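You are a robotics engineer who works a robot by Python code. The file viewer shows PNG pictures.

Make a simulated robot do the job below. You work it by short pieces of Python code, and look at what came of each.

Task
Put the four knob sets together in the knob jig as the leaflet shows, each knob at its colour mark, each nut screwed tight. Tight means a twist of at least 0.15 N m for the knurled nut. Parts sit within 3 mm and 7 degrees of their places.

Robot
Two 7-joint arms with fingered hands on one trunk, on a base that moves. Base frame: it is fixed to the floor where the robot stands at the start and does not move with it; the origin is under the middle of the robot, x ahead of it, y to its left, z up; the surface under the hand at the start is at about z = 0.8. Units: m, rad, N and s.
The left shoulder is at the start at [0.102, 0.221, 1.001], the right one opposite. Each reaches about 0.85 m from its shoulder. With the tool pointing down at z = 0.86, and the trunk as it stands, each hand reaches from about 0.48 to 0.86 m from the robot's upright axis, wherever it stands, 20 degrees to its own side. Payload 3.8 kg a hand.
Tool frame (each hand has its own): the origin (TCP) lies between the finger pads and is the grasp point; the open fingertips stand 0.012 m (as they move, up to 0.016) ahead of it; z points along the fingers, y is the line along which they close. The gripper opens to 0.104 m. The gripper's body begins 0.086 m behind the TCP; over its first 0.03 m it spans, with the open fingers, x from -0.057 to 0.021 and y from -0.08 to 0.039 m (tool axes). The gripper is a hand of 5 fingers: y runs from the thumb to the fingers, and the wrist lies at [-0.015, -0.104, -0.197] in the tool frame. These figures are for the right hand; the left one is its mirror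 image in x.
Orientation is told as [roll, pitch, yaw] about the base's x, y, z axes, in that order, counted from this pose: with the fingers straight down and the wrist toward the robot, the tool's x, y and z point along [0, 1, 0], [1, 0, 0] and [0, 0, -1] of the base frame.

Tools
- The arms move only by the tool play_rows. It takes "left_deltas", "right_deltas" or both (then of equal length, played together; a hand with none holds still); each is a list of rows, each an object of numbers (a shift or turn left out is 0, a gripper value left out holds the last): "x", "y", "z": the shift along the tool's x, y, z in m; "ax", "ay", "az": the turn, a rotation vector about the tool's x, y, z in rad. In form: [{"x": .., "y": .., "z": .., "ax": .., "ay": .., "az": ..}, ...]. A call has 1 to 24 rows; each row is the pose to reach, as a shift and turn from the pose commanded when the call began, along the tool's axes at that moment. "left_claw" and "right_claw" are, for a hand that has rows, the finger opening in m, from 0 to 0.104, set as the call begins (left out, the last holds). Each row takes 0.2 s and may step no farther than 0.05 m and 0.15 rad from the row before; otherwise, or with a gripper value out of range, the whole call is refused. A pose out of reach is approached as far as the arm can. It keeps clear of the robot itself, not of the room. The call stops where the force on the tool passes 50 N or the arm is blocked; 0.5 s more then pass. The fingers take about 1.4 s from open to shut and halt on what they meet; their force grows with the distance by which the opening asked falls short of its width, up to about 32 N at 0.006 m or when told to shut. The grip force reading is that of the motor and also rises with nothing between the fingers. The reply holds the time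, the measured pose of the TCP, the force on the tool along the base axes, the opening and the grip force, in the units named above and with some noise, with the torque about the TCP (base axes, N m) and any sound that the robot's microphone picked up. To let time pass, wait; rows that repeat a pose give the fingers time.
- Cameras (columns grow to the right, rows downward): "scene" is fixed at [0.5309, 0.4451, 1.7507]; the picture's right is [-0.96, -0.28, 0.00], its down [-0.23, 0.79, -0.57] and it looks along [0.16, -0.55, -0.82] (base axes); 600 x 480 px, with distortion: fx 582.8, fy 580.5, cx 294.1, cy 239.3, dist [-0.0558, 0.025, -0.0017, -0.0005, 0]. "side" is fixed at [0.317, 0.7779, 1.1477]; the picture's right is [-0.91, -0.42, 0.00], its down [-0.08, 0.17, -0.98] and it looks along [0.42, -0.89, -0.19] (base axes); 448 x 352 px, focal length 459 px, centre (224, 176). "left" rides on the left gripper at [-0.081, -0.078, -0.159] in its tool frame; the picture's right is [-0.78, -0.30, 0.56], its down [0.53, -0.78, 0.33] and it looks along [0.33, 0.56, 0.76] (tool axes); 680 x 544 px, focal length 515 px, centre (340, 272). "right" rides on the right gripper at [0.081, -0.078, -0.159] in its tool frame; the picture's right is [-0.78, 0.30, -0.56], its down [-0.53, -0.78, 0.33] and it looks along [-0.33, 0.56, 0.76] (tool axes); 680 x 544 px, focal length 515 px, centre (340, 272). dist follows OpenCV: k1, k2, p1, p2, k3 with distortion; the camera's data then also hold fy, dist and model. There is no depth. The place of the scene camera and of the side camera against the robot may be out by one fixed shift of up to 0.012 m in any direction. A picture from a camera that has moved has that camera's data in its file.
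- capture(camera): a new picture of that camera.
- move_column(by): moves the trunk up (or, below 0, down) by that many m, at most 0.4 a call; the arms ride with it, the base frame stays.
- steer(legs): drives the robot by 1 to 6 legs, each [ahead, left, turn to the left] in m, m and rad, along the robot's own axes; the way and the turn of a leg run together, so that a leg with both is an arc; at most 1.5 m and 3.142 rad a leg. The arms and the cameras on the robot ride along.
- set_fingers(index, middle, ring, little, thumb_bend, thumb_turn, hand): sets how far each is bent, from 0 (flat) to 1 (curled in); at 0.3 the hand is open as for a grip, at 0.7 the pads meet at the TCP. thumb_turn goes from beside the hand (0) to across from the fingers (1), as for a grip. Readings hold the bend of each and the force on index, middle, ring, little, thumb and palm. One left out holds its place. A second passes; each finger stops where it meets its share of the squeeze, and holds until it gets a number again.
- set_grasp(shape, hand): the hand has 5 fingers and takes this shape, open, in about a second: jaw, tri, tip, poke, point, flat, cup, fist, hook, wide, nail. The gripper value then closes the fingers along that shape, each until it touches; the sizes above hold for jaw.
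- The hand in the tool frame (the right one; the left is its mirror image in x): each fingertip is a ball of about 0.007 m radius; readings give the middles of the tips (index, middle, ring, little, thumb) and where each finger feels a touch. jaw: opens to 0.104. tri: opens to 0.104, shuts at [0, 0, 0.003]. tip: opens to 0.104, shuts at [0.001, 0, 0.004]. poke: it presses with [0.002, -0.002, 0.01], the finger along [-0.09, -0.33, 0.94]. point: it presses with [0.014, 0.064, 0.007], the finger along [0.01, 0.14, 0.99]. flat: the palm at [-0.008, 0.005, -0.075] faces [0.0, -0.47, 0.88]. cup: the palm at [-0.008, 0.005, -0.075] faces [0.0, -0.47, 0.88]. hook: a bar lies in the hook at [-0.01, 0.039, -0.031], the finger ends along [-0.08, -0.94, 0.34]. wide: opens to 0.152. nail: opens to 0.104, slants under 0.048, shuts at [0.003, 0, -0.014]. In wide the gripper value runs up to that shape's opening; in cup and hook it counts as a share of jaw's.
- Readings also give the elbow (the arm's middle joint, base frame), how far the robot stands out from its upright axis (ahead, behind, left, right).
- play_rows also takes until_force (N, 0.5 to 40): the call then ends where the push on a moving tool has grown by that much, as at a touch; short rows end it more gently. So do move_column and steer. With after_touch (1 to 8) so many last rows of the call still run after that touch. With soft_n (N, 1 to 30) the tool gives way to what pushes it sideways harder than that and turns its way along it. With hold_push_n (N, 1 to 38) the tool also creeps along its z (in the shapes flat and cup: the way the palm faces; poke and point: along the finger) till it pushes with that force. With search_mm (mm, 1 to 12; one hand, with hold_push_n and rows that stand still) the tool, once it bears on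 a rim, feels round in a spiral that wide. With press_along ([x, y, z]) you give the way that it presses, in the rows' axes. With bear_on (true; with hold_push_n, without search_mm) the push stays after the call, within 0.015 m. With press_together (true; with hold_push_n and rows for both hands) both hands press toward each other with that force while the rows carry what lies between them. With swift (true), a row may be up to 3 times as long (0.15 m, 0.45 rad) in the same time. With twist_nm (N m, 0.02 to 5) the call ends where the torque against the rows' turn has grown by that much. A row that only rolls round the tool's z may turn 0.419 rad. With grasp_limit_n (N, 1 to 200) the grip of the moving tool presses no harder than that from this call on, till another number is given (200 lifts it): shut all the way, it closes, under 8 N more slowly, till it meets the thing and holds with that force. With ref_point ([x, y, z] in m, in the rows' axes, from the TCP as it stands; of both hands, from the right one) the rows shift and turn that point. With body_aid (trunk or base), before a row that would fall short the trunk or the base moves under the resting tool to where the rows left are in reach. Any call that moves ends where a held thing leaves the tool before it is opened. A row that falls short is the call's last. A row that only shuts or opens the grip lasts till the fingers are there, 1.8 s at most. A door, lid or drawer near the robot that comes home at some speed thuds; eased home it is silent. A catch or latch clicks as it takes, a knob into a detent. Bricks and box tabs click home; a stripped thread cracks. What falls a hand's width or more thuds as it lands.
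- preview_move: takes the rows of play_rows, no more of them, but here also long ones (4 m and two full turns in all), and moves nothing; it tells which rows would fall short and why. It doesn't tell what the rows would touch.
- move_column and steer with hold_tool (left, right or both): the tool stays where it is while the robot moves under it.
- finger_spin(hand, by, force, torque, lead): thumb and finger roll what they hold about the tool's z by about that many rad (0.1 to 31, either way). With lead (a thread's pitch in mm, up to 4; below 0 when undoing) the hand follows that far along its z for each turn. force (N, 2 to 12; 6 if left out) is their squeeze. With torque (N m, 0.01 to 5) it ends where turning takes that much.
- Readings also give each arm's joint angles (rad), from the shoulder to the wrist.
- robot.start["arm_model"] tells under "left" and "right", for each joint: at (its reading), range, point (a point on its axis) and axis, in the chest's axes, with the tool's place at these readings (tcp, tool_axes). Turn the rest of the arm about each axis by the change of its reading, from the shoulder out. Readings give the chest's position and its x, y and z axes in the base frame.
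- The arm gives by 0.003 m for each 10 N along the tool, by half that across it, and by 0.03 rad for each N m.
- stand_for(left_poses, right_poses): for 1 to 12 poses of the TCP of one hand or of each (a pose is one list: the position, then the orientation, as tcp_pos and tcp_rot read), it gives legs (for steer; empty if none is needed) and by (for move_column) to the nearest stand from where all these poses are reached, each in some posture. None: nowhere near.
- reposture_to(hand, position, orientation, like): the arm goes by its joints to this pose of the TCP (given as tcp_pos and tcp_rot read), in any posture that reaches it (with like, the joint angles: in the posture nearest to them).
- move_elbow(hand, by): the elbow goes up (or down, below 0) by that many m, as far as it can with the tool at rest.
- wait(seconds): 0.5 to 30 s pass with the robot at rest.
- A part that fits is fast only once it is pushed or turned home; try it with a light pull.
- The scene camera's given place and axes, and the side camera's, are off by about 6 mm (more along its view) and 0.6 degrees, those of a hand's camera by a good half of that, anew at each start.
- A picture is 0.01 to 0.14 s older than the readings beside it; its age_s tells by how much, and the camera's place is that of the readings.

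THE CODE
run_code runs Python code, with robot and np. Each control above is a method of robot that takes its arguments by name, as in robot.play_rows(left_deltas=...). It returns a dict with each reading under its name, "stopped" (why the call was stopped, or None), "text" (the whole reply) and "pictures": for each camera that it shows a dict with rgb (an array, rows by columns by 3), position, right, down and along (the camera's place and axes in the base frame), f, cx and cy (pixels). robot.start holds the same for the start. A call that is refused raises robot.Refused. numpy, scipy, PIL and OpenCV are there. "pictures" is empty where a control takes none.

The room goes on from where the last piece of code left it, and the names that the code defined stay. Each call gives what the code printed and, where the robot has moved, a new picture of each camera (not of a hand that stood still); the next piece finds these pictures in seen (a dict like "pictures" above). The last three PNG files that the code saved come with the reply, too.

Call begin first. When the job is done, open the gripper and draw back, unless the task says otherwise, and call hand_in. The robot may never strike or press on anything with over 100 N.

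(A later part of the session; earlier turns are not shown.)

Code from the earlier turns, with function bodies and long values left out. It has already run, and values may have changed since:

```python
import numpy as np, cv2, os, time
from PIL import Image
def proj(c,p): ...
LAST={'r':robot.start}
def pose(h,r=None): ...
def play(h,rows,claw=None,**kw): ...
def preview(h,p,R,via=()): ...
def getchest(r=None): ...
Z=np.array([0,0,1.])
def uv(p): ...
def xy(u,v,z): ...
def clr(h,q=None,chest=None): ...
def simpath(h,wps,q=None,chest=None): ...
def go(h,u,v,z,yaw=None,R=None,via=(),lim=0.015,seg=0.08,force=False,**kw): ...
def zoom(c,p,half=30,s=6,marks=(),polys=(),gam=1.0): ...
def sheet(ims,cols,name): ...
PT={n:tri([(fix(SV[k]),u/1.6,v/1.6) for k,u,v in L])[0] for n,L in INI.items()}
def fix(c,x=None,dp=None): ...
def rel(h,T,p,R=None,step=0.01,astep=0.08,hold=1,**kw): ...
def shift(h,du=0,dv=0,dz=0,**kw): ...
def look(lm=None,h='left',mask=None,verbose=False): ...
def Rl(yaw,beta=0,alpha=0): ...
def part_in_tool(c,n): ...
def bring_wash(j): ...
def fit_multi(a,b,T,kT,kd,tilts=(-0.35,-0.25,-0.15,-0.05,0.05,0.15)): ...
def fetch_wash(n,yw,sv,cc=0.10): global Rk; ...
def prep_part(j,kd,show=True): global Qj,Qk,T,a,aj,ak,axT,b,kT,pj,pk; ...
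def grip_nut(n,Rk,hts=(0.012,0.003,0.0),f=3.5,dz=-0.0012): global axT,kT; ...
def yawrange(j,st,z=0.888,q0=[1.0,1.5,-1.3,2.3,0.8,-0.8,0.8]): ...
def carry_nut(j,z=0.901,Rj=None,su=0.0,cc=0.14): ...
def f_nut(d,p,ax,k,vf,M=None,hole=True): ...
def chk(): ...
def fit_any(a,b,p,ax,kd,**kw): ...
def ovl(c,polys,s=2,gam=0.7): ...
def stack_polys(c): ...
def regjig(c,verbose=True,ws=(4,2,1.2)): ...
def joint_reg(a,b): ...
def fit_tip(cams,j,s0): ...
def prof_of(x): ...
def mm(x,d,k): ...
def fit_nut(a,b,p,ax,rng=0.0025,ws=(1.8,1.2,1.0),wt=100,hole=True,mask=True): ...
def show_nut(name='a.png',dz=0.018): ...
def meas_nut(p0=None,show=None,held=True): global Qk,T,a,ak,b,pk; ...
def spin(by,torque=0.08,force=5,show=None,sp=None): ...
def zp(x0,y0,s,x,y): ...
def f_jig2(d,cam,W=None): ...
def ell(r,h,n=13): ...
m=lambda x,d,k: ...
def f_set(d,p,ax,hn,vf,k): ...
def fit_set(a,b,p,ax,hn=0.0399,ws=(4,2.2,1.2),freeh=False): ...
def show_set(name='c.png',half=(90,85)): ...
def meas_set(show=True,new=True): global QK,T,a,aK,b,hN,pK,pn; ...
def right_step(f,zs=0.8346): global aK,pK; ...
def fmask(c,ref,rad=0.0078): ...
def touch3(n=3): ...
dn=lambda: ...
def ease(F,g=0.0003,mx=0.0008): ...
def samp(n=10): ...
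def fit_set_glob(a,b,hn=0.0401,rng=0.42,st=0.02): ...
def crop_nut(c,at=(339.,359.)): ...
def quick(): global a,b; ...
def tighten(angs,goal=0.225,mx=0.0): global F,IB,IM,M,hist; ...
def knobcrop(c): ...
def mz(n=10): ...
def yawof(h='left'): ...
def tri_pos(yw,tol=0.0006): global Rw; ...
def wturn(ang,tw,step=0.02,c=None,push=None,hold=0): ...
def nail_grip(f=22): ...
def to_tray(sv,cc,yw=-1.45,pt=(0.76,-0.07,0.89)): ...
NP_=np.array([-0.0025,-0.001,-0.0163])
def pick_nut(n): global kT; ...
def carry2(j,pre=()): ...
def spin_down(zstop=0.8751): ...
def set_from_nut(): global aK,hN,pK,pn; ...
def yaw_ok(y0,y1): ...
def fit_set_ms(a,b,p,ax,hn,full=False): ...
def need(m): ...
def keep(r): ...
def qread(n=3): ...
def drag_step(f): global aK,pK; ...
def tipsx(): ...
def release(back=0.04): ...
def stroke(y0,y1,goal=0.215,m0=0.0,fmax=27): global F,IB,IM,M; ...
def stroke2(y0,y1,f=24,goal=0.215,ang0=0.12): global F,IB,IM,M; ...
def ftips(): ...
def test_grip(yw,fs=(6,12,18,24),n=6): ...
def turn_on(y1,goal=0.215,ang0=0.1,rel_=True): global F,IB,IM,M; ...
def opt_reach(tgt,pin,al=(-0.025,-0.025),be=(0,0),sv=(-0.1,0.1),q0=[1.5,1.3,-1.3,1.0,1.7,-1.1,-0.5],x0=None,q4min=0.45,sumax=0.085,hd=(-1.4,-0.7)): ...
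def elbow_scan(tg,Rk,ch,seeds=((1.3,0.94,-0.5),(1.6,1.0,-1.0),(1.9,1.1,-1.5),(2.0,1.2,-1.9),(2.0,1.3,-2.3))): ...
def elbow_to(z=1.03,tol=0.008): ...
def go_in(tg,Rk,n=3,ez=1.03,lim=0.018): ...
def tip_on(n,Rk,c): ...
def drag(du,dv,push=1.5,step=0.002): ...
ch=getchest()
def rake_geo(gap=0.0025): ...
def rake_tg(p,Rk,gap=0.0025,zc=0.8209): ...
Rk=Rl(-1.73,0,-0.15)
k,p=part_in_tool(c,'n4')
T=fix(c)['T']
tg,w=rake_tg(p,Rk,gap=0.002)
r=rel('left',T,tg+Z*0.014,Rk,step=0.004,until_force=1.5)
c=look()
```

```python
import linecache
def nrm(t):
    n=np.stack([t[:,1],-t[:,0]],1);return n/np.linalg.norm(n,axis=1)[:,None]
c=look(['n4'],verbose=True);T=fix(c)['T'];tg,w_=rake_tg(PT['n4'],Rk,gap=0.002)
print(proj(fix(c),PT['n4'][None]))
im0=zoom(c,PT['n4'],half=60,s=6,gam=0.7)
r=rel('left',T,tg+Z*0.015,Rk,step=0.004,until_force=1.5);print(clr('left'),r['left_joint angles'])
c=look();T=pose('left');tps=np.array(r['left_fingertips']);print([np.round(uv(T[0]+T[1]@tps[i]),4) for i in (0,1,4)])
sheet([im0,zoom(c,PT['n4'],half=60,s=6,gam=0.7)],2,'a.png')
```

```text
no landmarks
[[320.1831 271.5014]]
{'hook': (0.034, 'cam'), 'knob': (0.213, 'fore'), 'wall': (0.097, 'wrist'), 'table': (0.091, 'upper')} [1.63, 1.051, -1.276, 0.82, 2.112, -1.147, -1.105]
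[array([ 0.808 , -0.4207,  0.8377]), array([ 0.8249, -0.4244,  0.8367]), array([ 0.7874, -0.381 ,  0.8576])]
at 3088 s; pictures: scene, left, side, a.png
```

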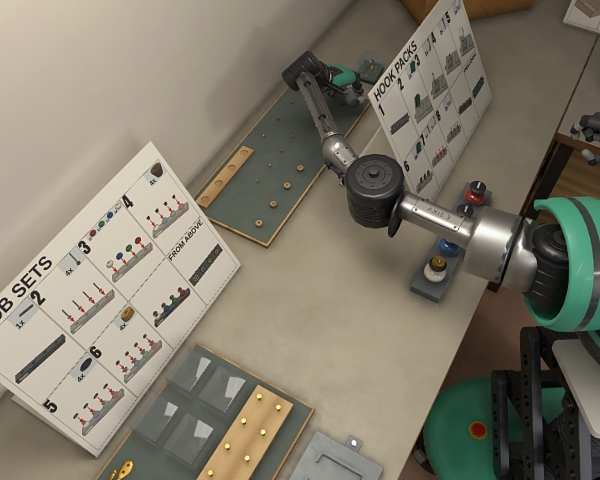

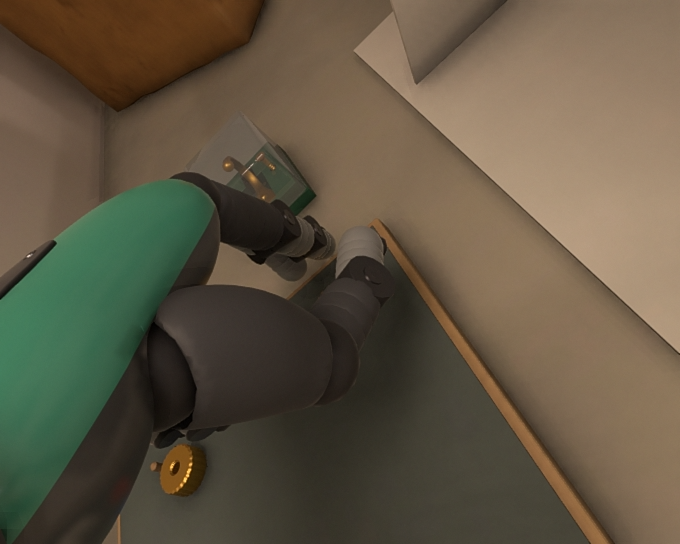

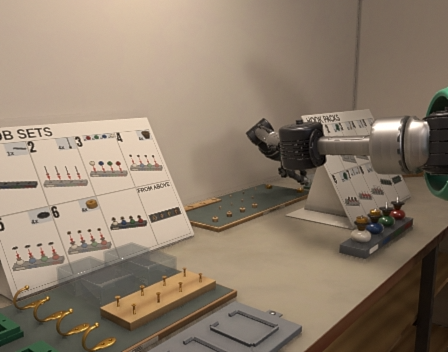

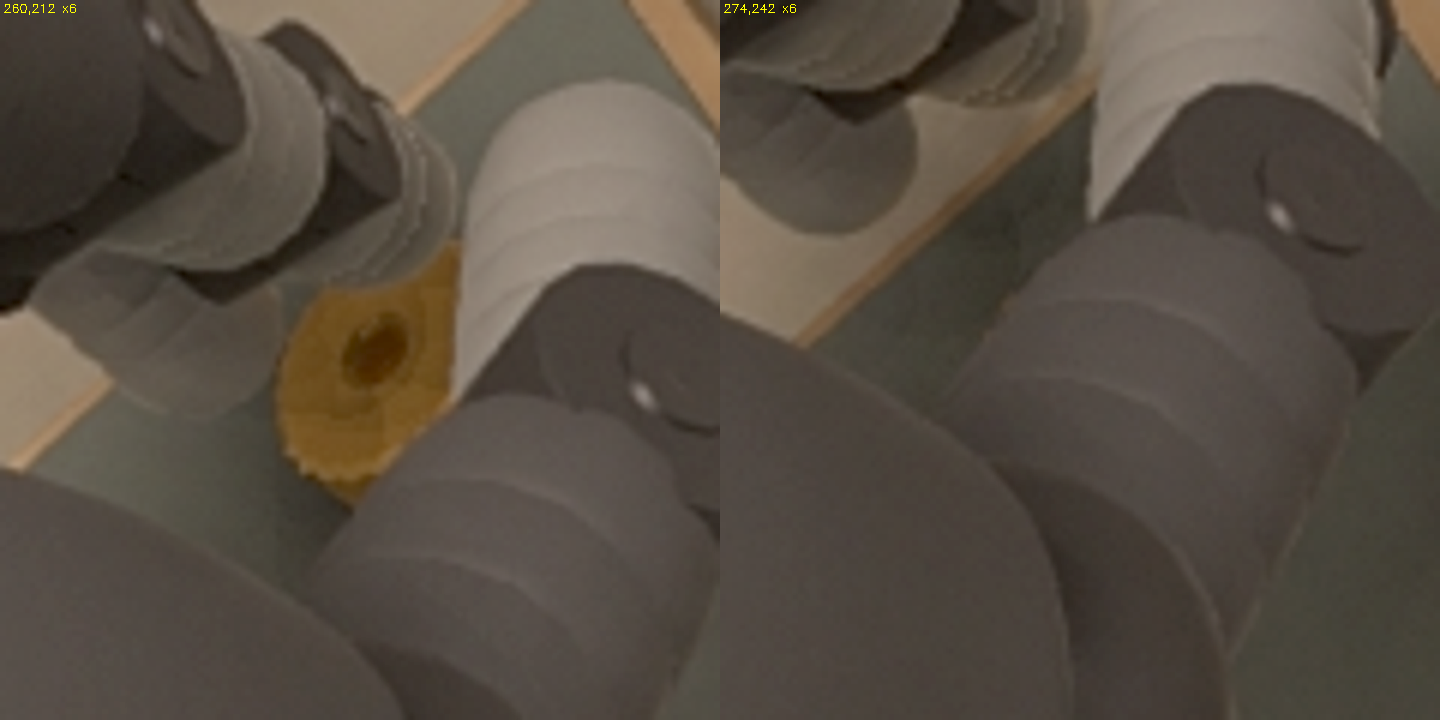

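```python
def tips_uv():
    T=pose('left');tps=np.array(LAST['r']['left_fingertips']);o=[T[0]+T[1]@tps[i] for i in (0,1)];print('  tips',[np.round(uv(k),4) for k in o],'F',LAST['r']['left_force'],LAST['r'].get('left_touch'),clr('left')['hook']);return (o[0]+o[1])/2
r=shift('left',dz=-0.0155,step=0.0012,until_force=1.2);m_=tips_uv()
if r['stopped']: r=shift('left',dz=0.001,step=0.001);m_=tips_uv()
c=look();im0=zoom(c,PT['n4'],half=70,s=5,gam=0.7)
if m_[2]<0.8235:
    r=shift('left',du=0.004,dv=0.02,step=0.002,until_force=2.5);m_=tips_uv()
c=look();sheet([im0,zoom(c,m_+xy(0.003,0.016,0),half=70,s=5,gam=0.7)],2,'a.png')
```

```text
tips [array([ 0.8098, -0.4206,  0.821 ]), array([ 0.8267, -0.4242,  0.82  ])] F [-0.6, -0.9, 0.1] None (0.033, 'fore')
  tips [array([ 0.8122, -0.4004,  0.8211]), array([ 0.8291, -0.404 ,  0.8201])] F [0.9, 0.4, -0.2] None (0.037, 'cam')
at 3095 s; pictures: scene, left, side, a.png
```

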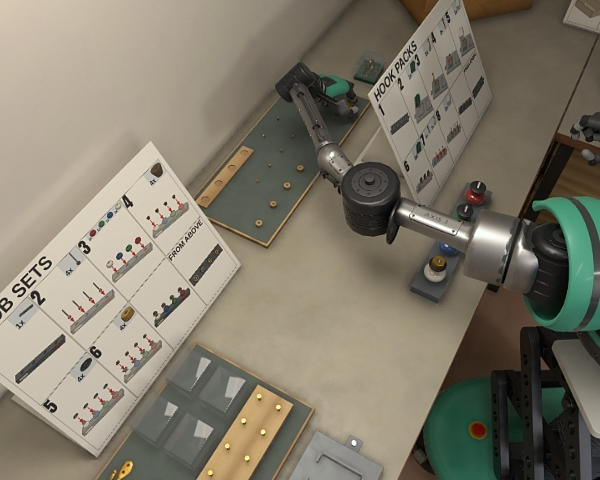

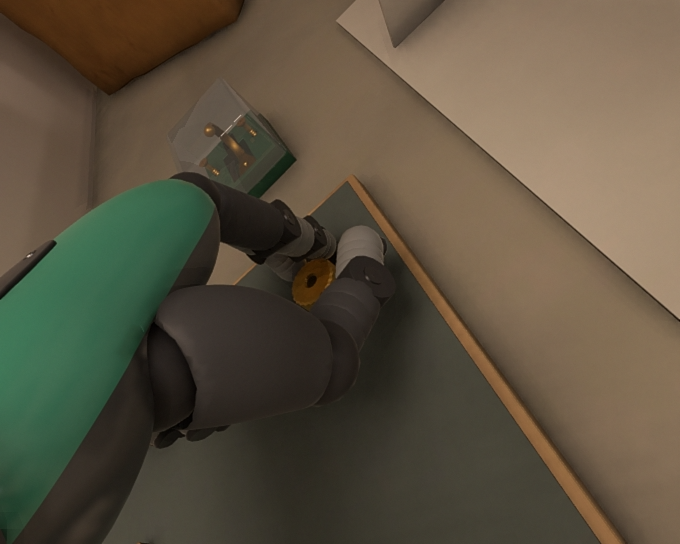

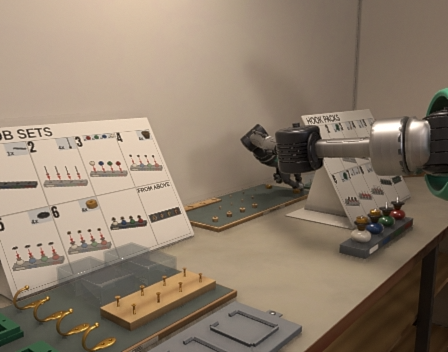

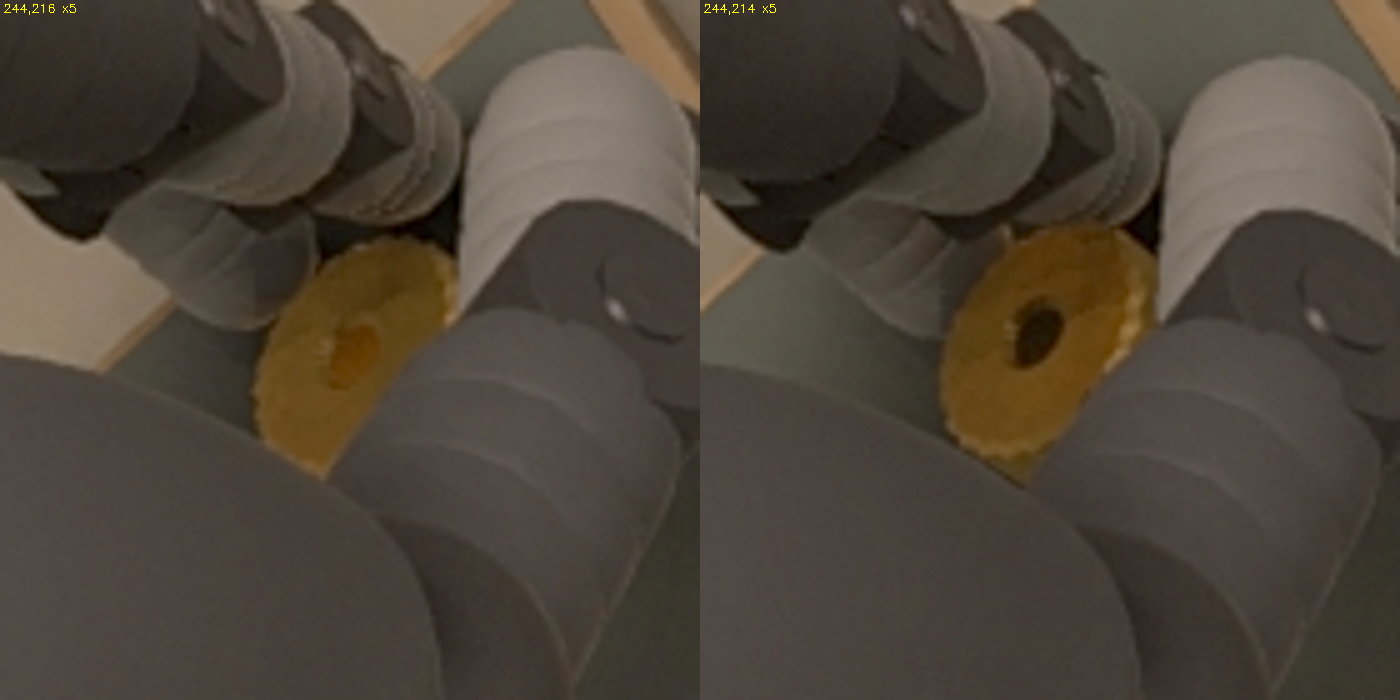

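```python
def rake(du,dv,n=3):
    ims=[]
    for i in range(n):
        m_=tips_uv();r=shift('left',du=du/n,dv=dv/n,dz=float(np.clip(0.8206-m_[2],-0.001,0.001)),step=0.002,until_force=2.5)
        c=look();ims.append(zoom(c,np.array([312.,283.]),half=60,s=5,gam=0.7))
        px=c['rgb'][275:295,300:308].reshape(-1,3).mean(0)
        if r['stopped'] or px[0]<1.8*px[2]: print('check',px);break
    m_=tips_uv();sheet(ims,len(ims),'a.png');return m_
m_=rake(0.024,0.096)
```

```text
tips [array([ 0.8121, -0.4003,  0.8212]), array([ 0.8291, -0.4039,  0.8202])] F [-1.2, 0.5, -0.1] None (0.038, 'cam')
  tips [array([ 0.8207, -0.3699,  0.8219]), array([ 0.8376, -0.3735,  0.8209])] F [-0.7, 0.5, 0.0] None (0.045, 'cam')
  tips [array([ 0.8303, -0.3359,  0.8231]), array([ 0.8472, -0.3395,  0.8221])] F [0.6, -0.7, -0.2] None (0.056, 'cam')
  tips [array([ 0.8388, -0.3044,  0.8212]), array([ 0.8557, -0.3081,  0.8202])] F [-0.3, -0.7, 0.8] None (0.074, 'cam')
at 3108 s; pictures: scene, left, side, a.png
```

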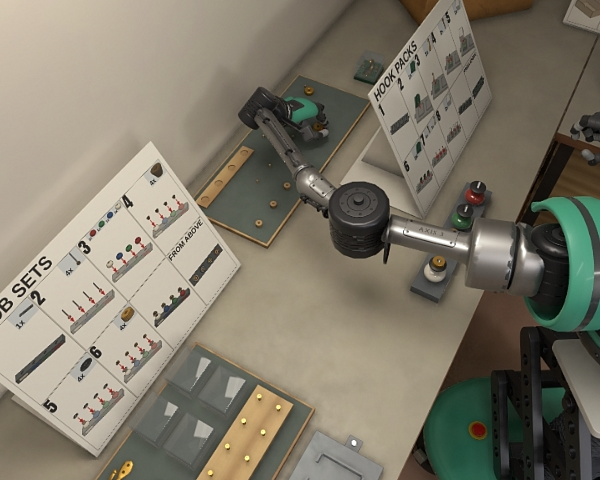

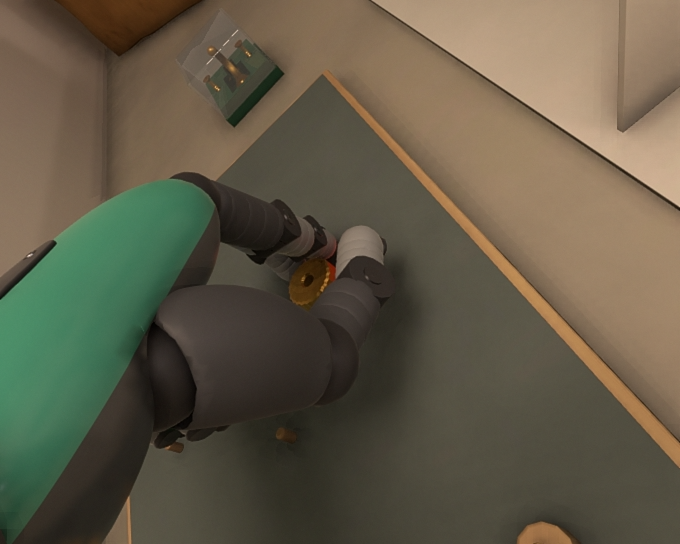

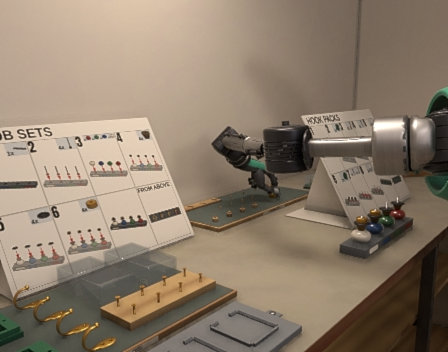

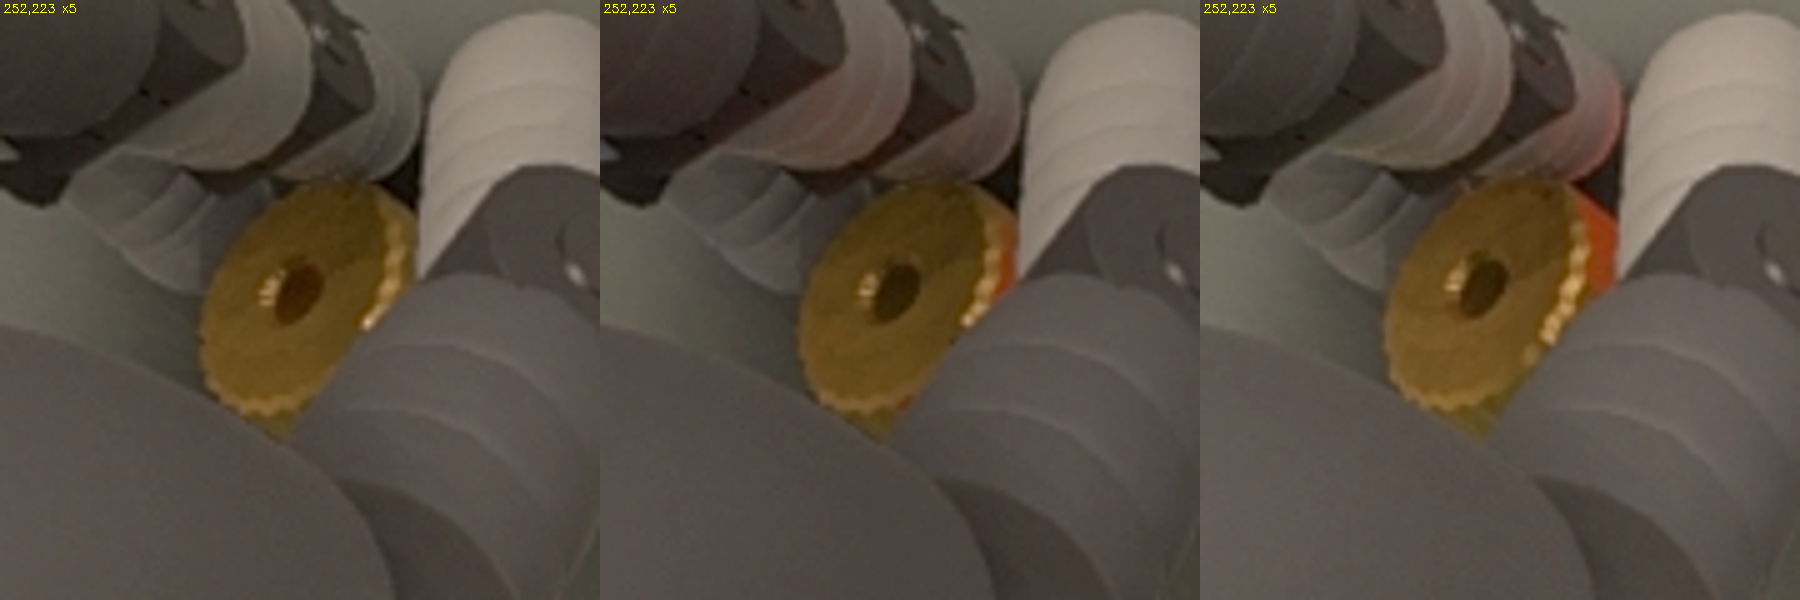

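```python
r=shift('left',du=-0.001,dv=-0.005,step=0.001);c=look();im0=zoom(c,np.array([312.,283.]),half=60,s=5,gam=0.7)
r=shift('left',dz=0.022,step=0.002)
r=shift('left',dv=0.045,du=0.005,dz=0.005,step=0.008)
PT['n4']=m_+xy(0.003,0.016,0);PT['n4'][2]=0.8224
c=look();k,p=part_in_tool(c,'n4');PT['n4']=p;print(uv(p))
sheet([im0,zoom(c,PT['n4'],half=60,s=5,gam=0.7)],2,'a.png')
```

```text
part in tool [ 5.1 76.6 31.3] [(33, 60, 0.23)] tcp z 0.8413 moved [-1.1  0.3]
[ 0.8491 -0.29    0.8224]
at 3114 s; pictures: scene, left, side, a.png
```

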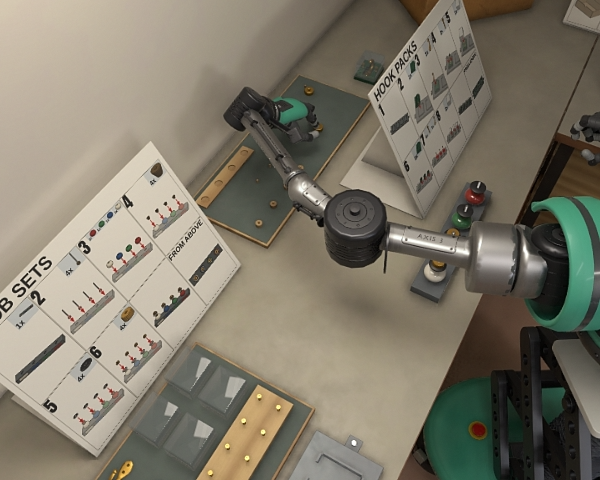

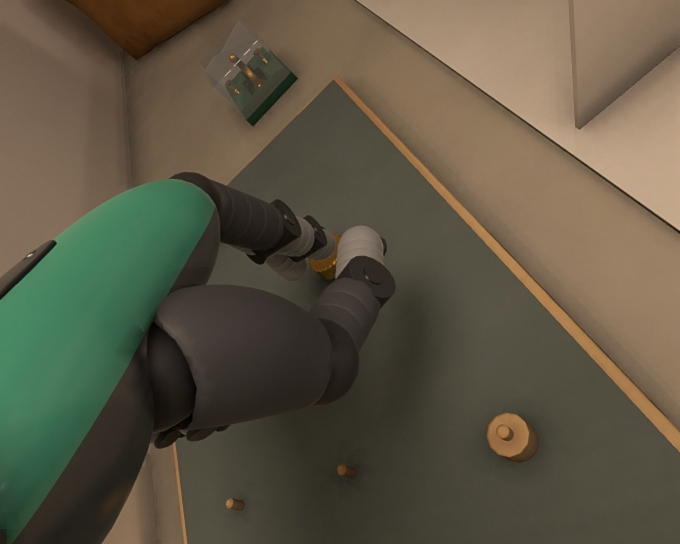

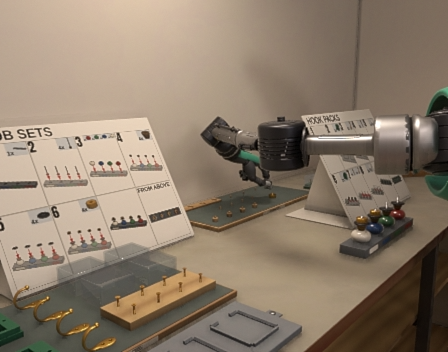

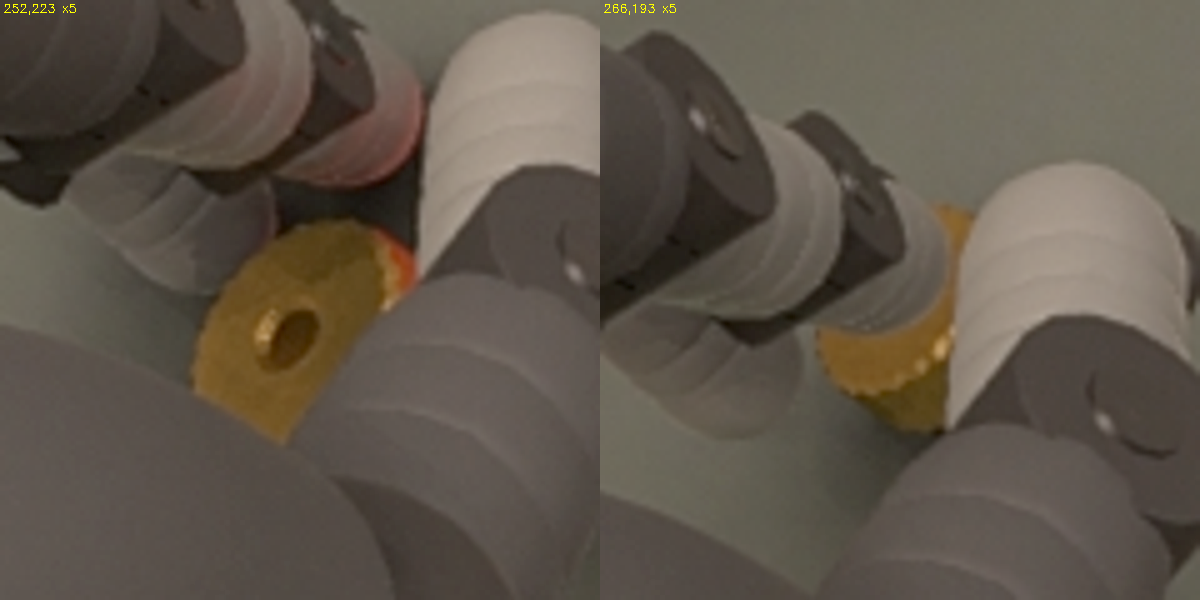

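```python
r=keep(robot.set_fingers(middle=0.12,hand='left'));r=keep(robot.wait(seconds=1));print(r['left_fingertips'])
Rk=Rl(-1.15,0,-0.17);IT=np.array(r['left_fingertips'][0])
pI=PT['n3']+xy(0.001,-0.0205,0);pI[2]=0.8208;tg=pI-Rk@IT
print(uv(tg),[np.round(uv(tg+Rk@np.array(k)),4) for k in r['left_fingertips']]);elbow_scan(tg,Rk,getchest(),seeds=((1.9,1.1,-1.5),))
go_in(tg+Z*0.026+xy(-0.012,0.05,0),Rk,3,ez=1.025)
c=look();k,p=part_in_tool(c,'n3');k4,p4=part_in_tool(c,'n4');print(uv(p),uv(p4))
Image.fromarray(zoom(c,PT['n3'],half=70,s=6,gam=0.7)).save('a.png')
```

```text
[[-0.006, 0.0579, 0.0033], [0.0109, 0.0893, -0.0059], [0.0241, -0.0146, -0.054], [0.0345, -0.0129, -0.0589], [-0.0324, 0.0253, -0.0219]]
[ 0.9106 -0.3538  0.8143] [array([ 0.9287, -0.4088,  0.8208]), array([ 0.9561, -0.4287,  0.8352]), array([ 0.923 , -0.3225,  0.865 ]), array([ 0.9329, -0.319 ,  0.8701]), array([ 0.8897, -0.3864,  0.8401])]
    [ 1.7   1.04 -1.49  0.74  2.   -0.77 -0.64] elbow [ 0.604 -0.03   1.019] 0.0 {'hook': (0.04, 'fore'), 'knob': (0.211, 'fore'), 'wall': (0.041, 'lit'), 'table': (0.087, 'wrist')}
left at [ 0.8709 -0.241   0.8421] -1.536 {'hook': (0.07, 'cam'), 'knob': (0.135, 'fore'), 'wall': (0.076, 'wrist'), 'table': (0.105, 'elbow')} q [1.518, 1.342, -1.201, 0.949, 2.173, -1.121, -1.084]
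left at [ 0.8851 -0.2732  0.8402] -1.343 {'hook': (0.054, 'cam'), 'knob': (0.156, 'fore'), 'wall': (0.066, 'lit'), 'table': (0.103, 'elbow')} q [1.532, 1.312, -1.22, 1.005, 2.037, -0.953, -0.824]
left at [ 0.8976 -0.3011  0.842 ] -1.146 {'hook': (0.052, 'cam'), 'knob': (0.175, 'fore'), 'wall': (0.054, 'lit'), 'table': (0.105, 'upper')} q [1.627, 1.281, -1.347, 1.047, 1.883, -0.801, -0.52]
  part in tool [-9.  88.1 34. ] [(42, 60, 0.32)] tcp z 0.8415 moved [ 0.1 -0.8]
  part in tool [-40.2 -32.1  12.5] [(46, 60, 0.39)] tcp z 0.8415 moved [ 0.1 -0.6]
[ 0.9278 -0.3891  0.8224] [ 0.8493 -0.2905  0.8224]
at 3120 s; pictures: scene, left, side, a.png
```

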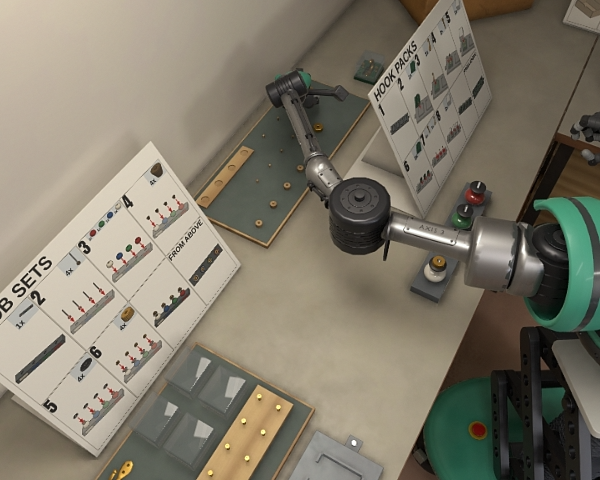

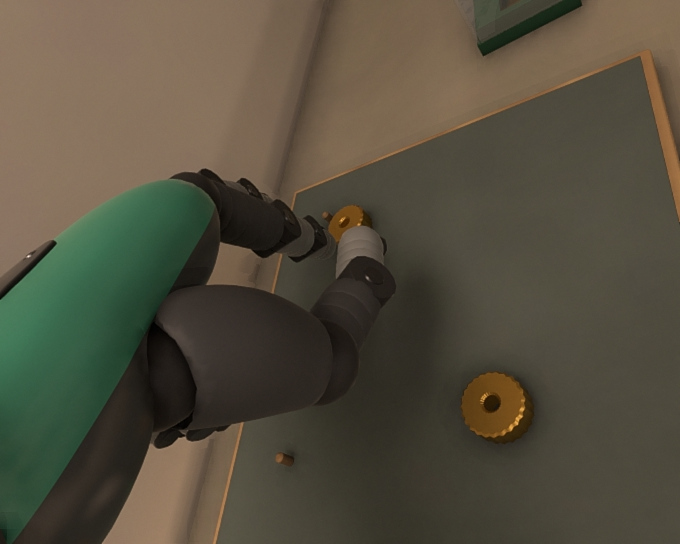

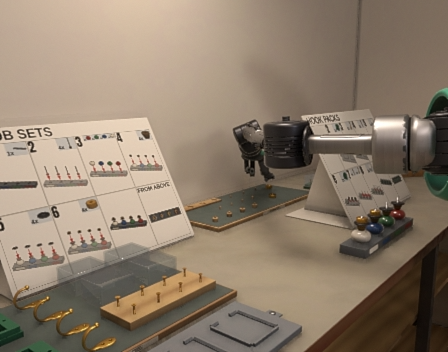

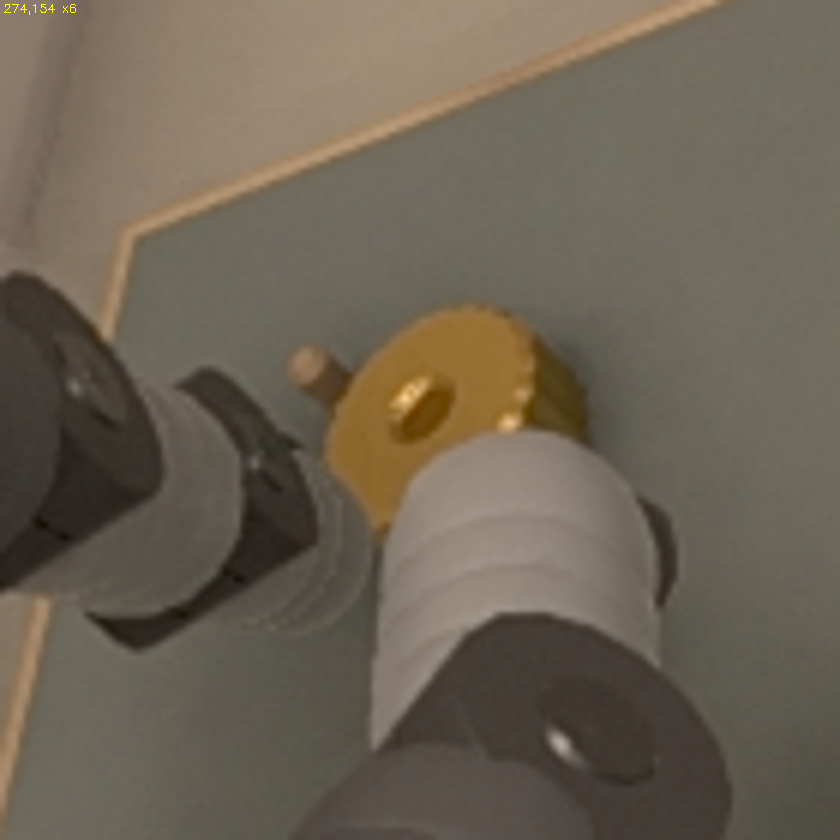

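```python
T=fix(c)['T'];pI=p+xy(0.001,-0.0205,0);pI[2]=0.8206;tg=pI-Rk@IT
print(preview('left',tg,Rk,via=[(tg+Z*0.016,Rk)])[:80],simpath('left',[(tg+Z*0.016,Rk),(tg,Rk)])[1])
r=rel('left',T,tg+Z*0.016,Rk,step=0.004,until_force=1.5);print(clr('left'),r['left_joint angles']);tips_uv()
T=pose('left');r=rel('left',T,tg,Rk,step=0.0012,until_force=1.2);tips_uv()
if r['stopped']: r=shift('left',dz=0.001,step=0.001);tips_uv()
c=look();im0=zoom(c,PT['n3'],half=70,s=5,gam=0.7)
T=pose('left');zi=(T[0]+T[1]@IT)[2]
if zi<0.8235:
    r=shift('left',du=-0.002,dv=0.022,step=0.0015,until_force=2.5);tips_uv()
c=look();sheet([im0,zoom(c,PT['n3']+xy(0,0.02,0),half=70,s=5,gam=0.7)],2,'a.png')
```

```text
every row is in reach
left fingertips at the last pose, as now bent (base frame) {'hook': (0.04, 'fore'), 'knob': (0.185, 'fore'), 'wall': (0.041, 'lit'), 'table': (0.087, 'wrist')}
{'hook': (0.04, 'fore'), 'knob': (0.211, 'fore'), 'wall': (0.042, 'lit'), 'table': (0.092, 'upper')} [1.648, 1.042, -1.319, 0.764, 1.854, -0.829, -0.583]
  tips [array([ 0.9282, -0.4119,  0.8359]), array([ 0.9556, -0.4319,  0.8503])] F [-0.4, -0.4, 0.1] None (0.04, 'fore')
  tips [array([ 0.9285, -0.4098,  0.8211]), array([ 0.9559, -0.4298,  0.8355])] F [-0.1, 0.1, 0.5] None (0.04, 'fore')
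  tips [array([ 0.9277, -0.3864,  0.8222]), array([ 0.9551, -0.4064,  0.8366])] F [0.4, 0.9, -0.4] None (0.057, 'fore')
at 3131 s; pictures: scene, left, side, a.png
```

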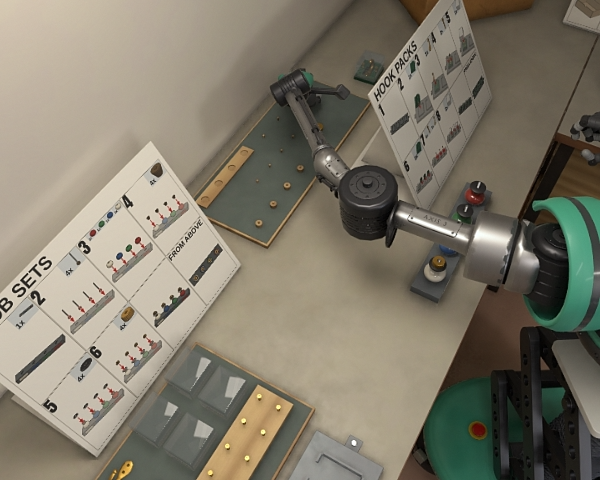

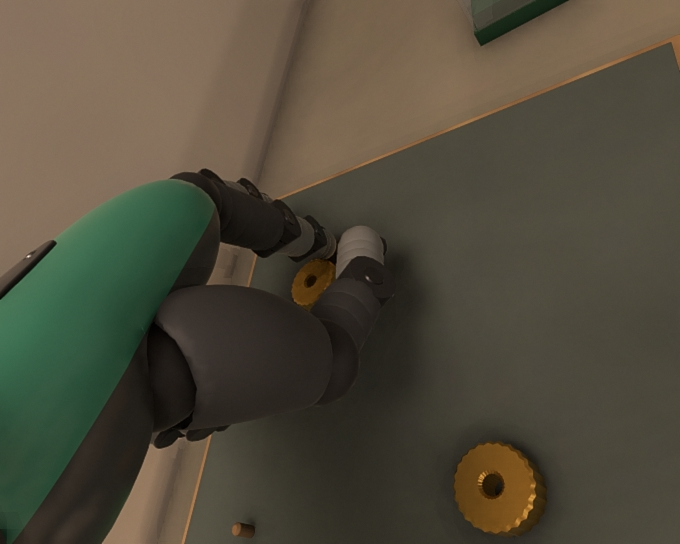

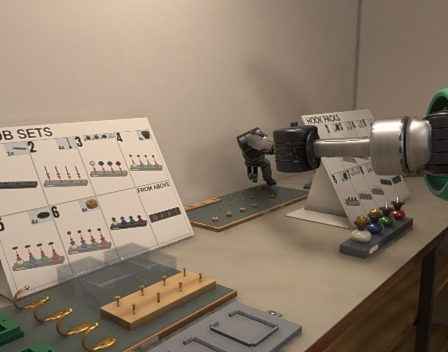

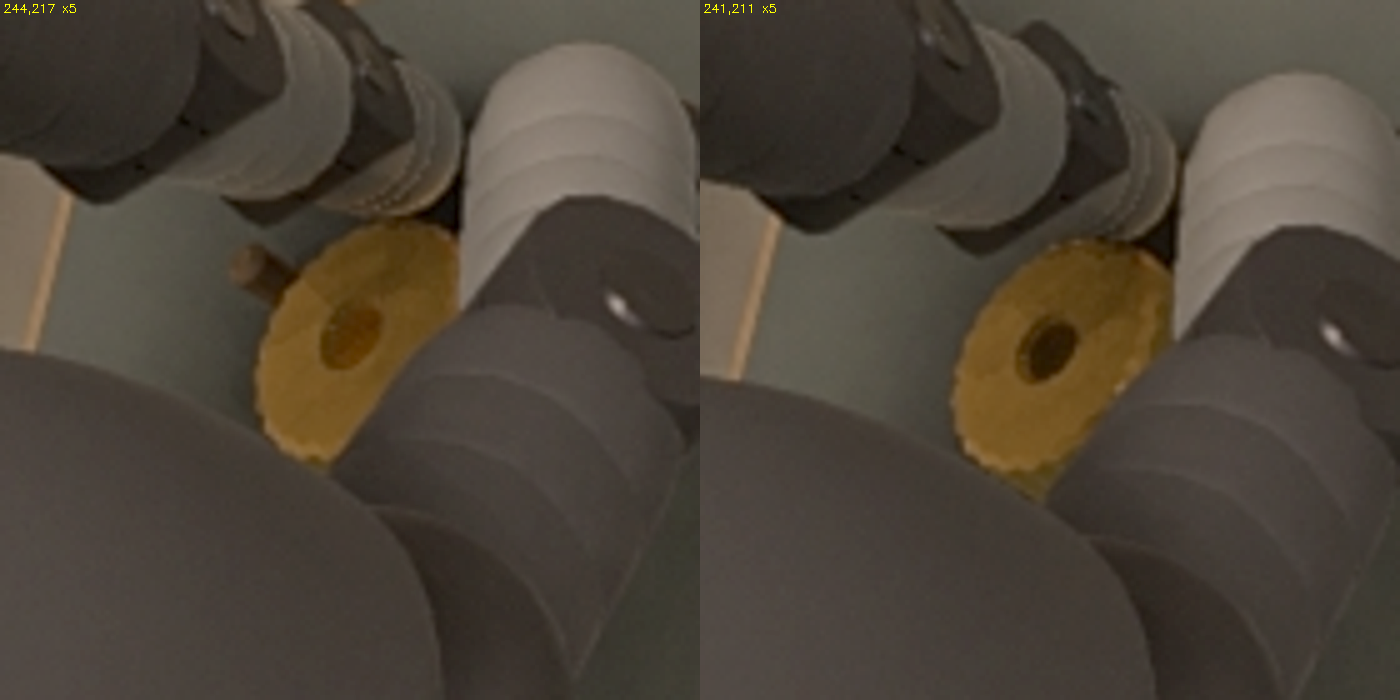

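```python
r=shift('left',dv=-0.003,step=0.001);r=shift('left',dz=0.012,step=0.002)
r=keep(robot.set_fingers(middle=0.30,hand='left'));r=keep(robot.wait(seconds=1.5));print(r['left_fingertips'])
pe=xy(0.928,-0.3685,0.8224)
tg,w_=rake_tg(pe,Rk,gap=0.0025,zc=0.8206);T=pose('left');print(uv(tg-T[0]),uv(w_))
r=rel('left',T,tg+Z*0.012,Rk,step=0.002,until_force=1.5)
r=rel('left',pose('left'),tg,Rk,step=0.0012,until_force=1.2);m_=tips_uv()
if not r['stopped']:
    m_=rake(-0.024,0.07)
```

```text
[[-0.006, 0.0579, 0.0033], [0.0109, 0.0588, 0.004], [0.0241, -0.0146, -0.054], [0.0345, -0.0129, -0.0589], [-0.0324, 0.0253, -0.0219]]
[-0.0008  0.0015 -0.012 ] [-0.3586  0.9335  0.    ]
  tips [array([ 0.9283, -0.3896,  0.8232]), array([ 0.9441, -0.3836,  0.8227])] F [0.1, 0.4, -0.3] None (0.055, 'fore')
  tips [array([ 0.9283, -0.3896,  0.8232]), array([ 0.9441, -0.3836,  0.8227])] F [0.1, 0.4, -0.3] None (0.055, 'fore')
  tips [array([ 0.9211, -0.3651,  0.8218]), array([ 0.9369, -0.3591,  0.8211])] F [0.2, 0.1, 0.5] None (0.058, 'cam')
  tips [array([ 0.912 , -0.3418,  0.8202]), array([ 0.9279, -0.3358,  0.8195])] F [0.1, 0.1, -0.2] None (0.049, 'cam')
  tips [array([ 0.9047, -0.3178,  0.8218]), array([ 0.9205, -0.3118,  0.8211])] F [-0.3, -0.1, 0.5] None (0.041, 'cam')
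at 3150 s; pictures: scene, left, side, a.png
```

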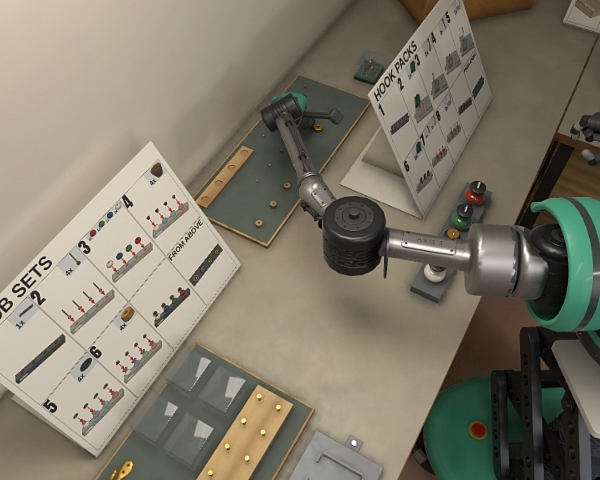

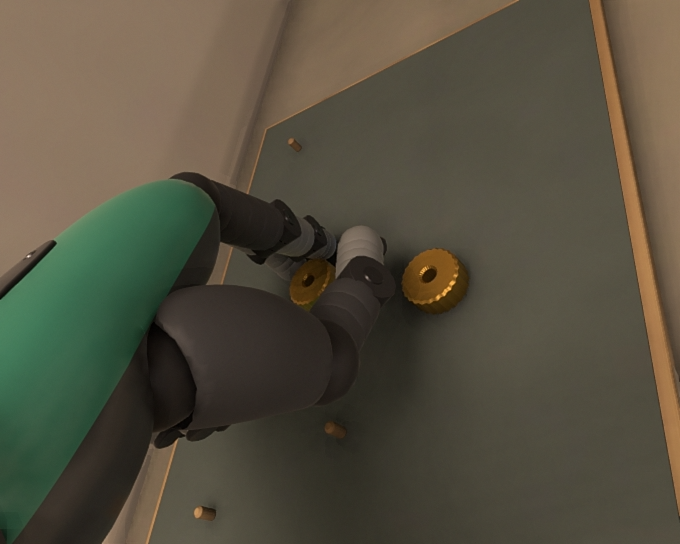

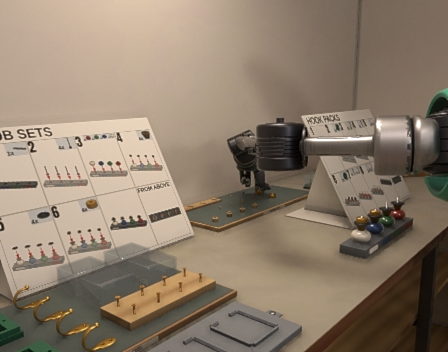

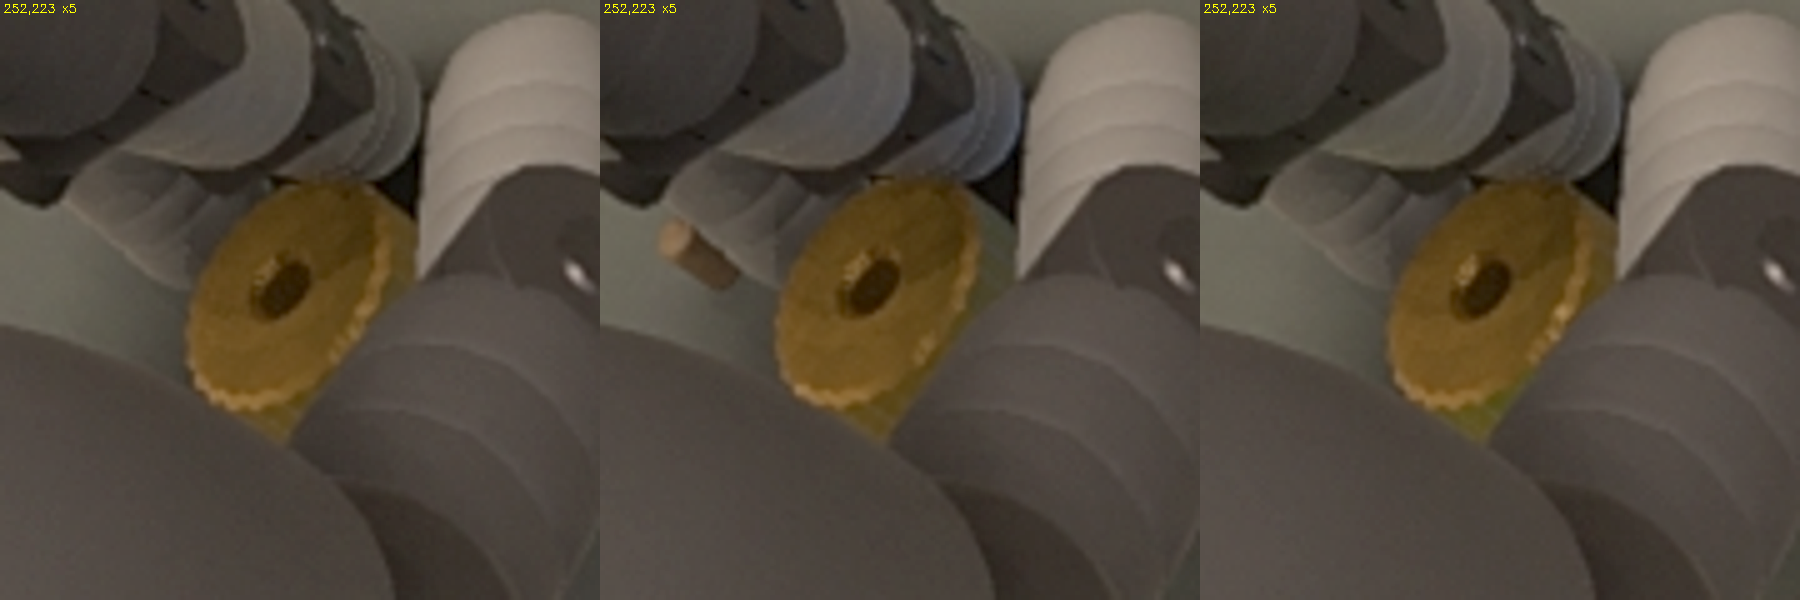

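```python
r=shift('left',du=0.002,dv=-0.005,step=0.001);r=shift('left',dz=0.02,step=0.002)
PT['n3']=m_+xy(-0.0056,0.0146,0);PT['n3'][2]=0.8224
Rk=Rl(-1.33,0,-0.025)
r=go('left',0.895,-0.27,0.862,R=Rk)
r=keep(robot.set_grasp(shape='nail',hand='left'));r=play('left',[{}]*6,claw=0.033);print(r['left_fingertips'],r['left_width'])
r=go('left',0.90,-0.285,0.835,R=Rk)
c=look()
for n in ('n3','n4'):
    k,p=part_in_tool(c,n);PT[n]=p;print(n,uv(p))
sheet([zoom(c,PT[n],half=50,s=6,gam=0.7) for n in ('n3','n4')],2,'a.png')
elbow_scan(PT['n3']-Rk@NP_,Rk,getchest(),seeds=((1.9,1.1,-1.5),))
```

```text
left at [ 0.893  -0.2717  0.862 ] -1.329 {'hook': (0.069, 'cam'), 'knob': (0.179, 'fore'), 'wall': (0.053, 'lit'), 'table': (0.105, 'upper')} q [1.702, 1.199, -1.258, 0.85, 1.847, -1.15, -0.747]
[[-0.0023, 0.0243, -0.0141], [0.0092, -0.0037, -0.0469], [0.0251, -0.0075, -0.0554], [0.0364, -0.0076, -0.0622], [-0.002, -0.0237, -0.0153]] 0.033
left at [ 0.9001 -0.2833  0.8354] -1.328 {'hook': (0.076, 'cam'), 'knob': (0.184, 'fore'), 'wall': (0.047, 'lit'), 'table': (0.098, 'upper')} q [1.658, 1.119, -1.246, 0.733, 1.871, -1.121, -0.81]
  part in tool [ 0.8 17.9 12.7] [(41, 60, 0.36)] tcp z 0.8352 moved [-0.6 -0.1]
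n3 [ 0.9064 -0.3003  0.8224]
  part in tool [-52.2  -5.8  12.2] [(50, 60, 0.38)] tcp z 0.8352 moved [ 0.2 -0. ]
n4 [ 0.8493 -0.29    0.8224]
    [ 1.72  1.   -1.47  0.53  2.06 -1.06 -0.93] elbow [ 0.604 -0.044  1.021] 0.0 {'hook': (0.054, 'fore'), 'knob': (0.201, 'fore'), 'wall': (0.039, 'lit'), 'table': (0.096, 'wrist')}
at 3160 s; pictures: scene, left, side, a.png
```

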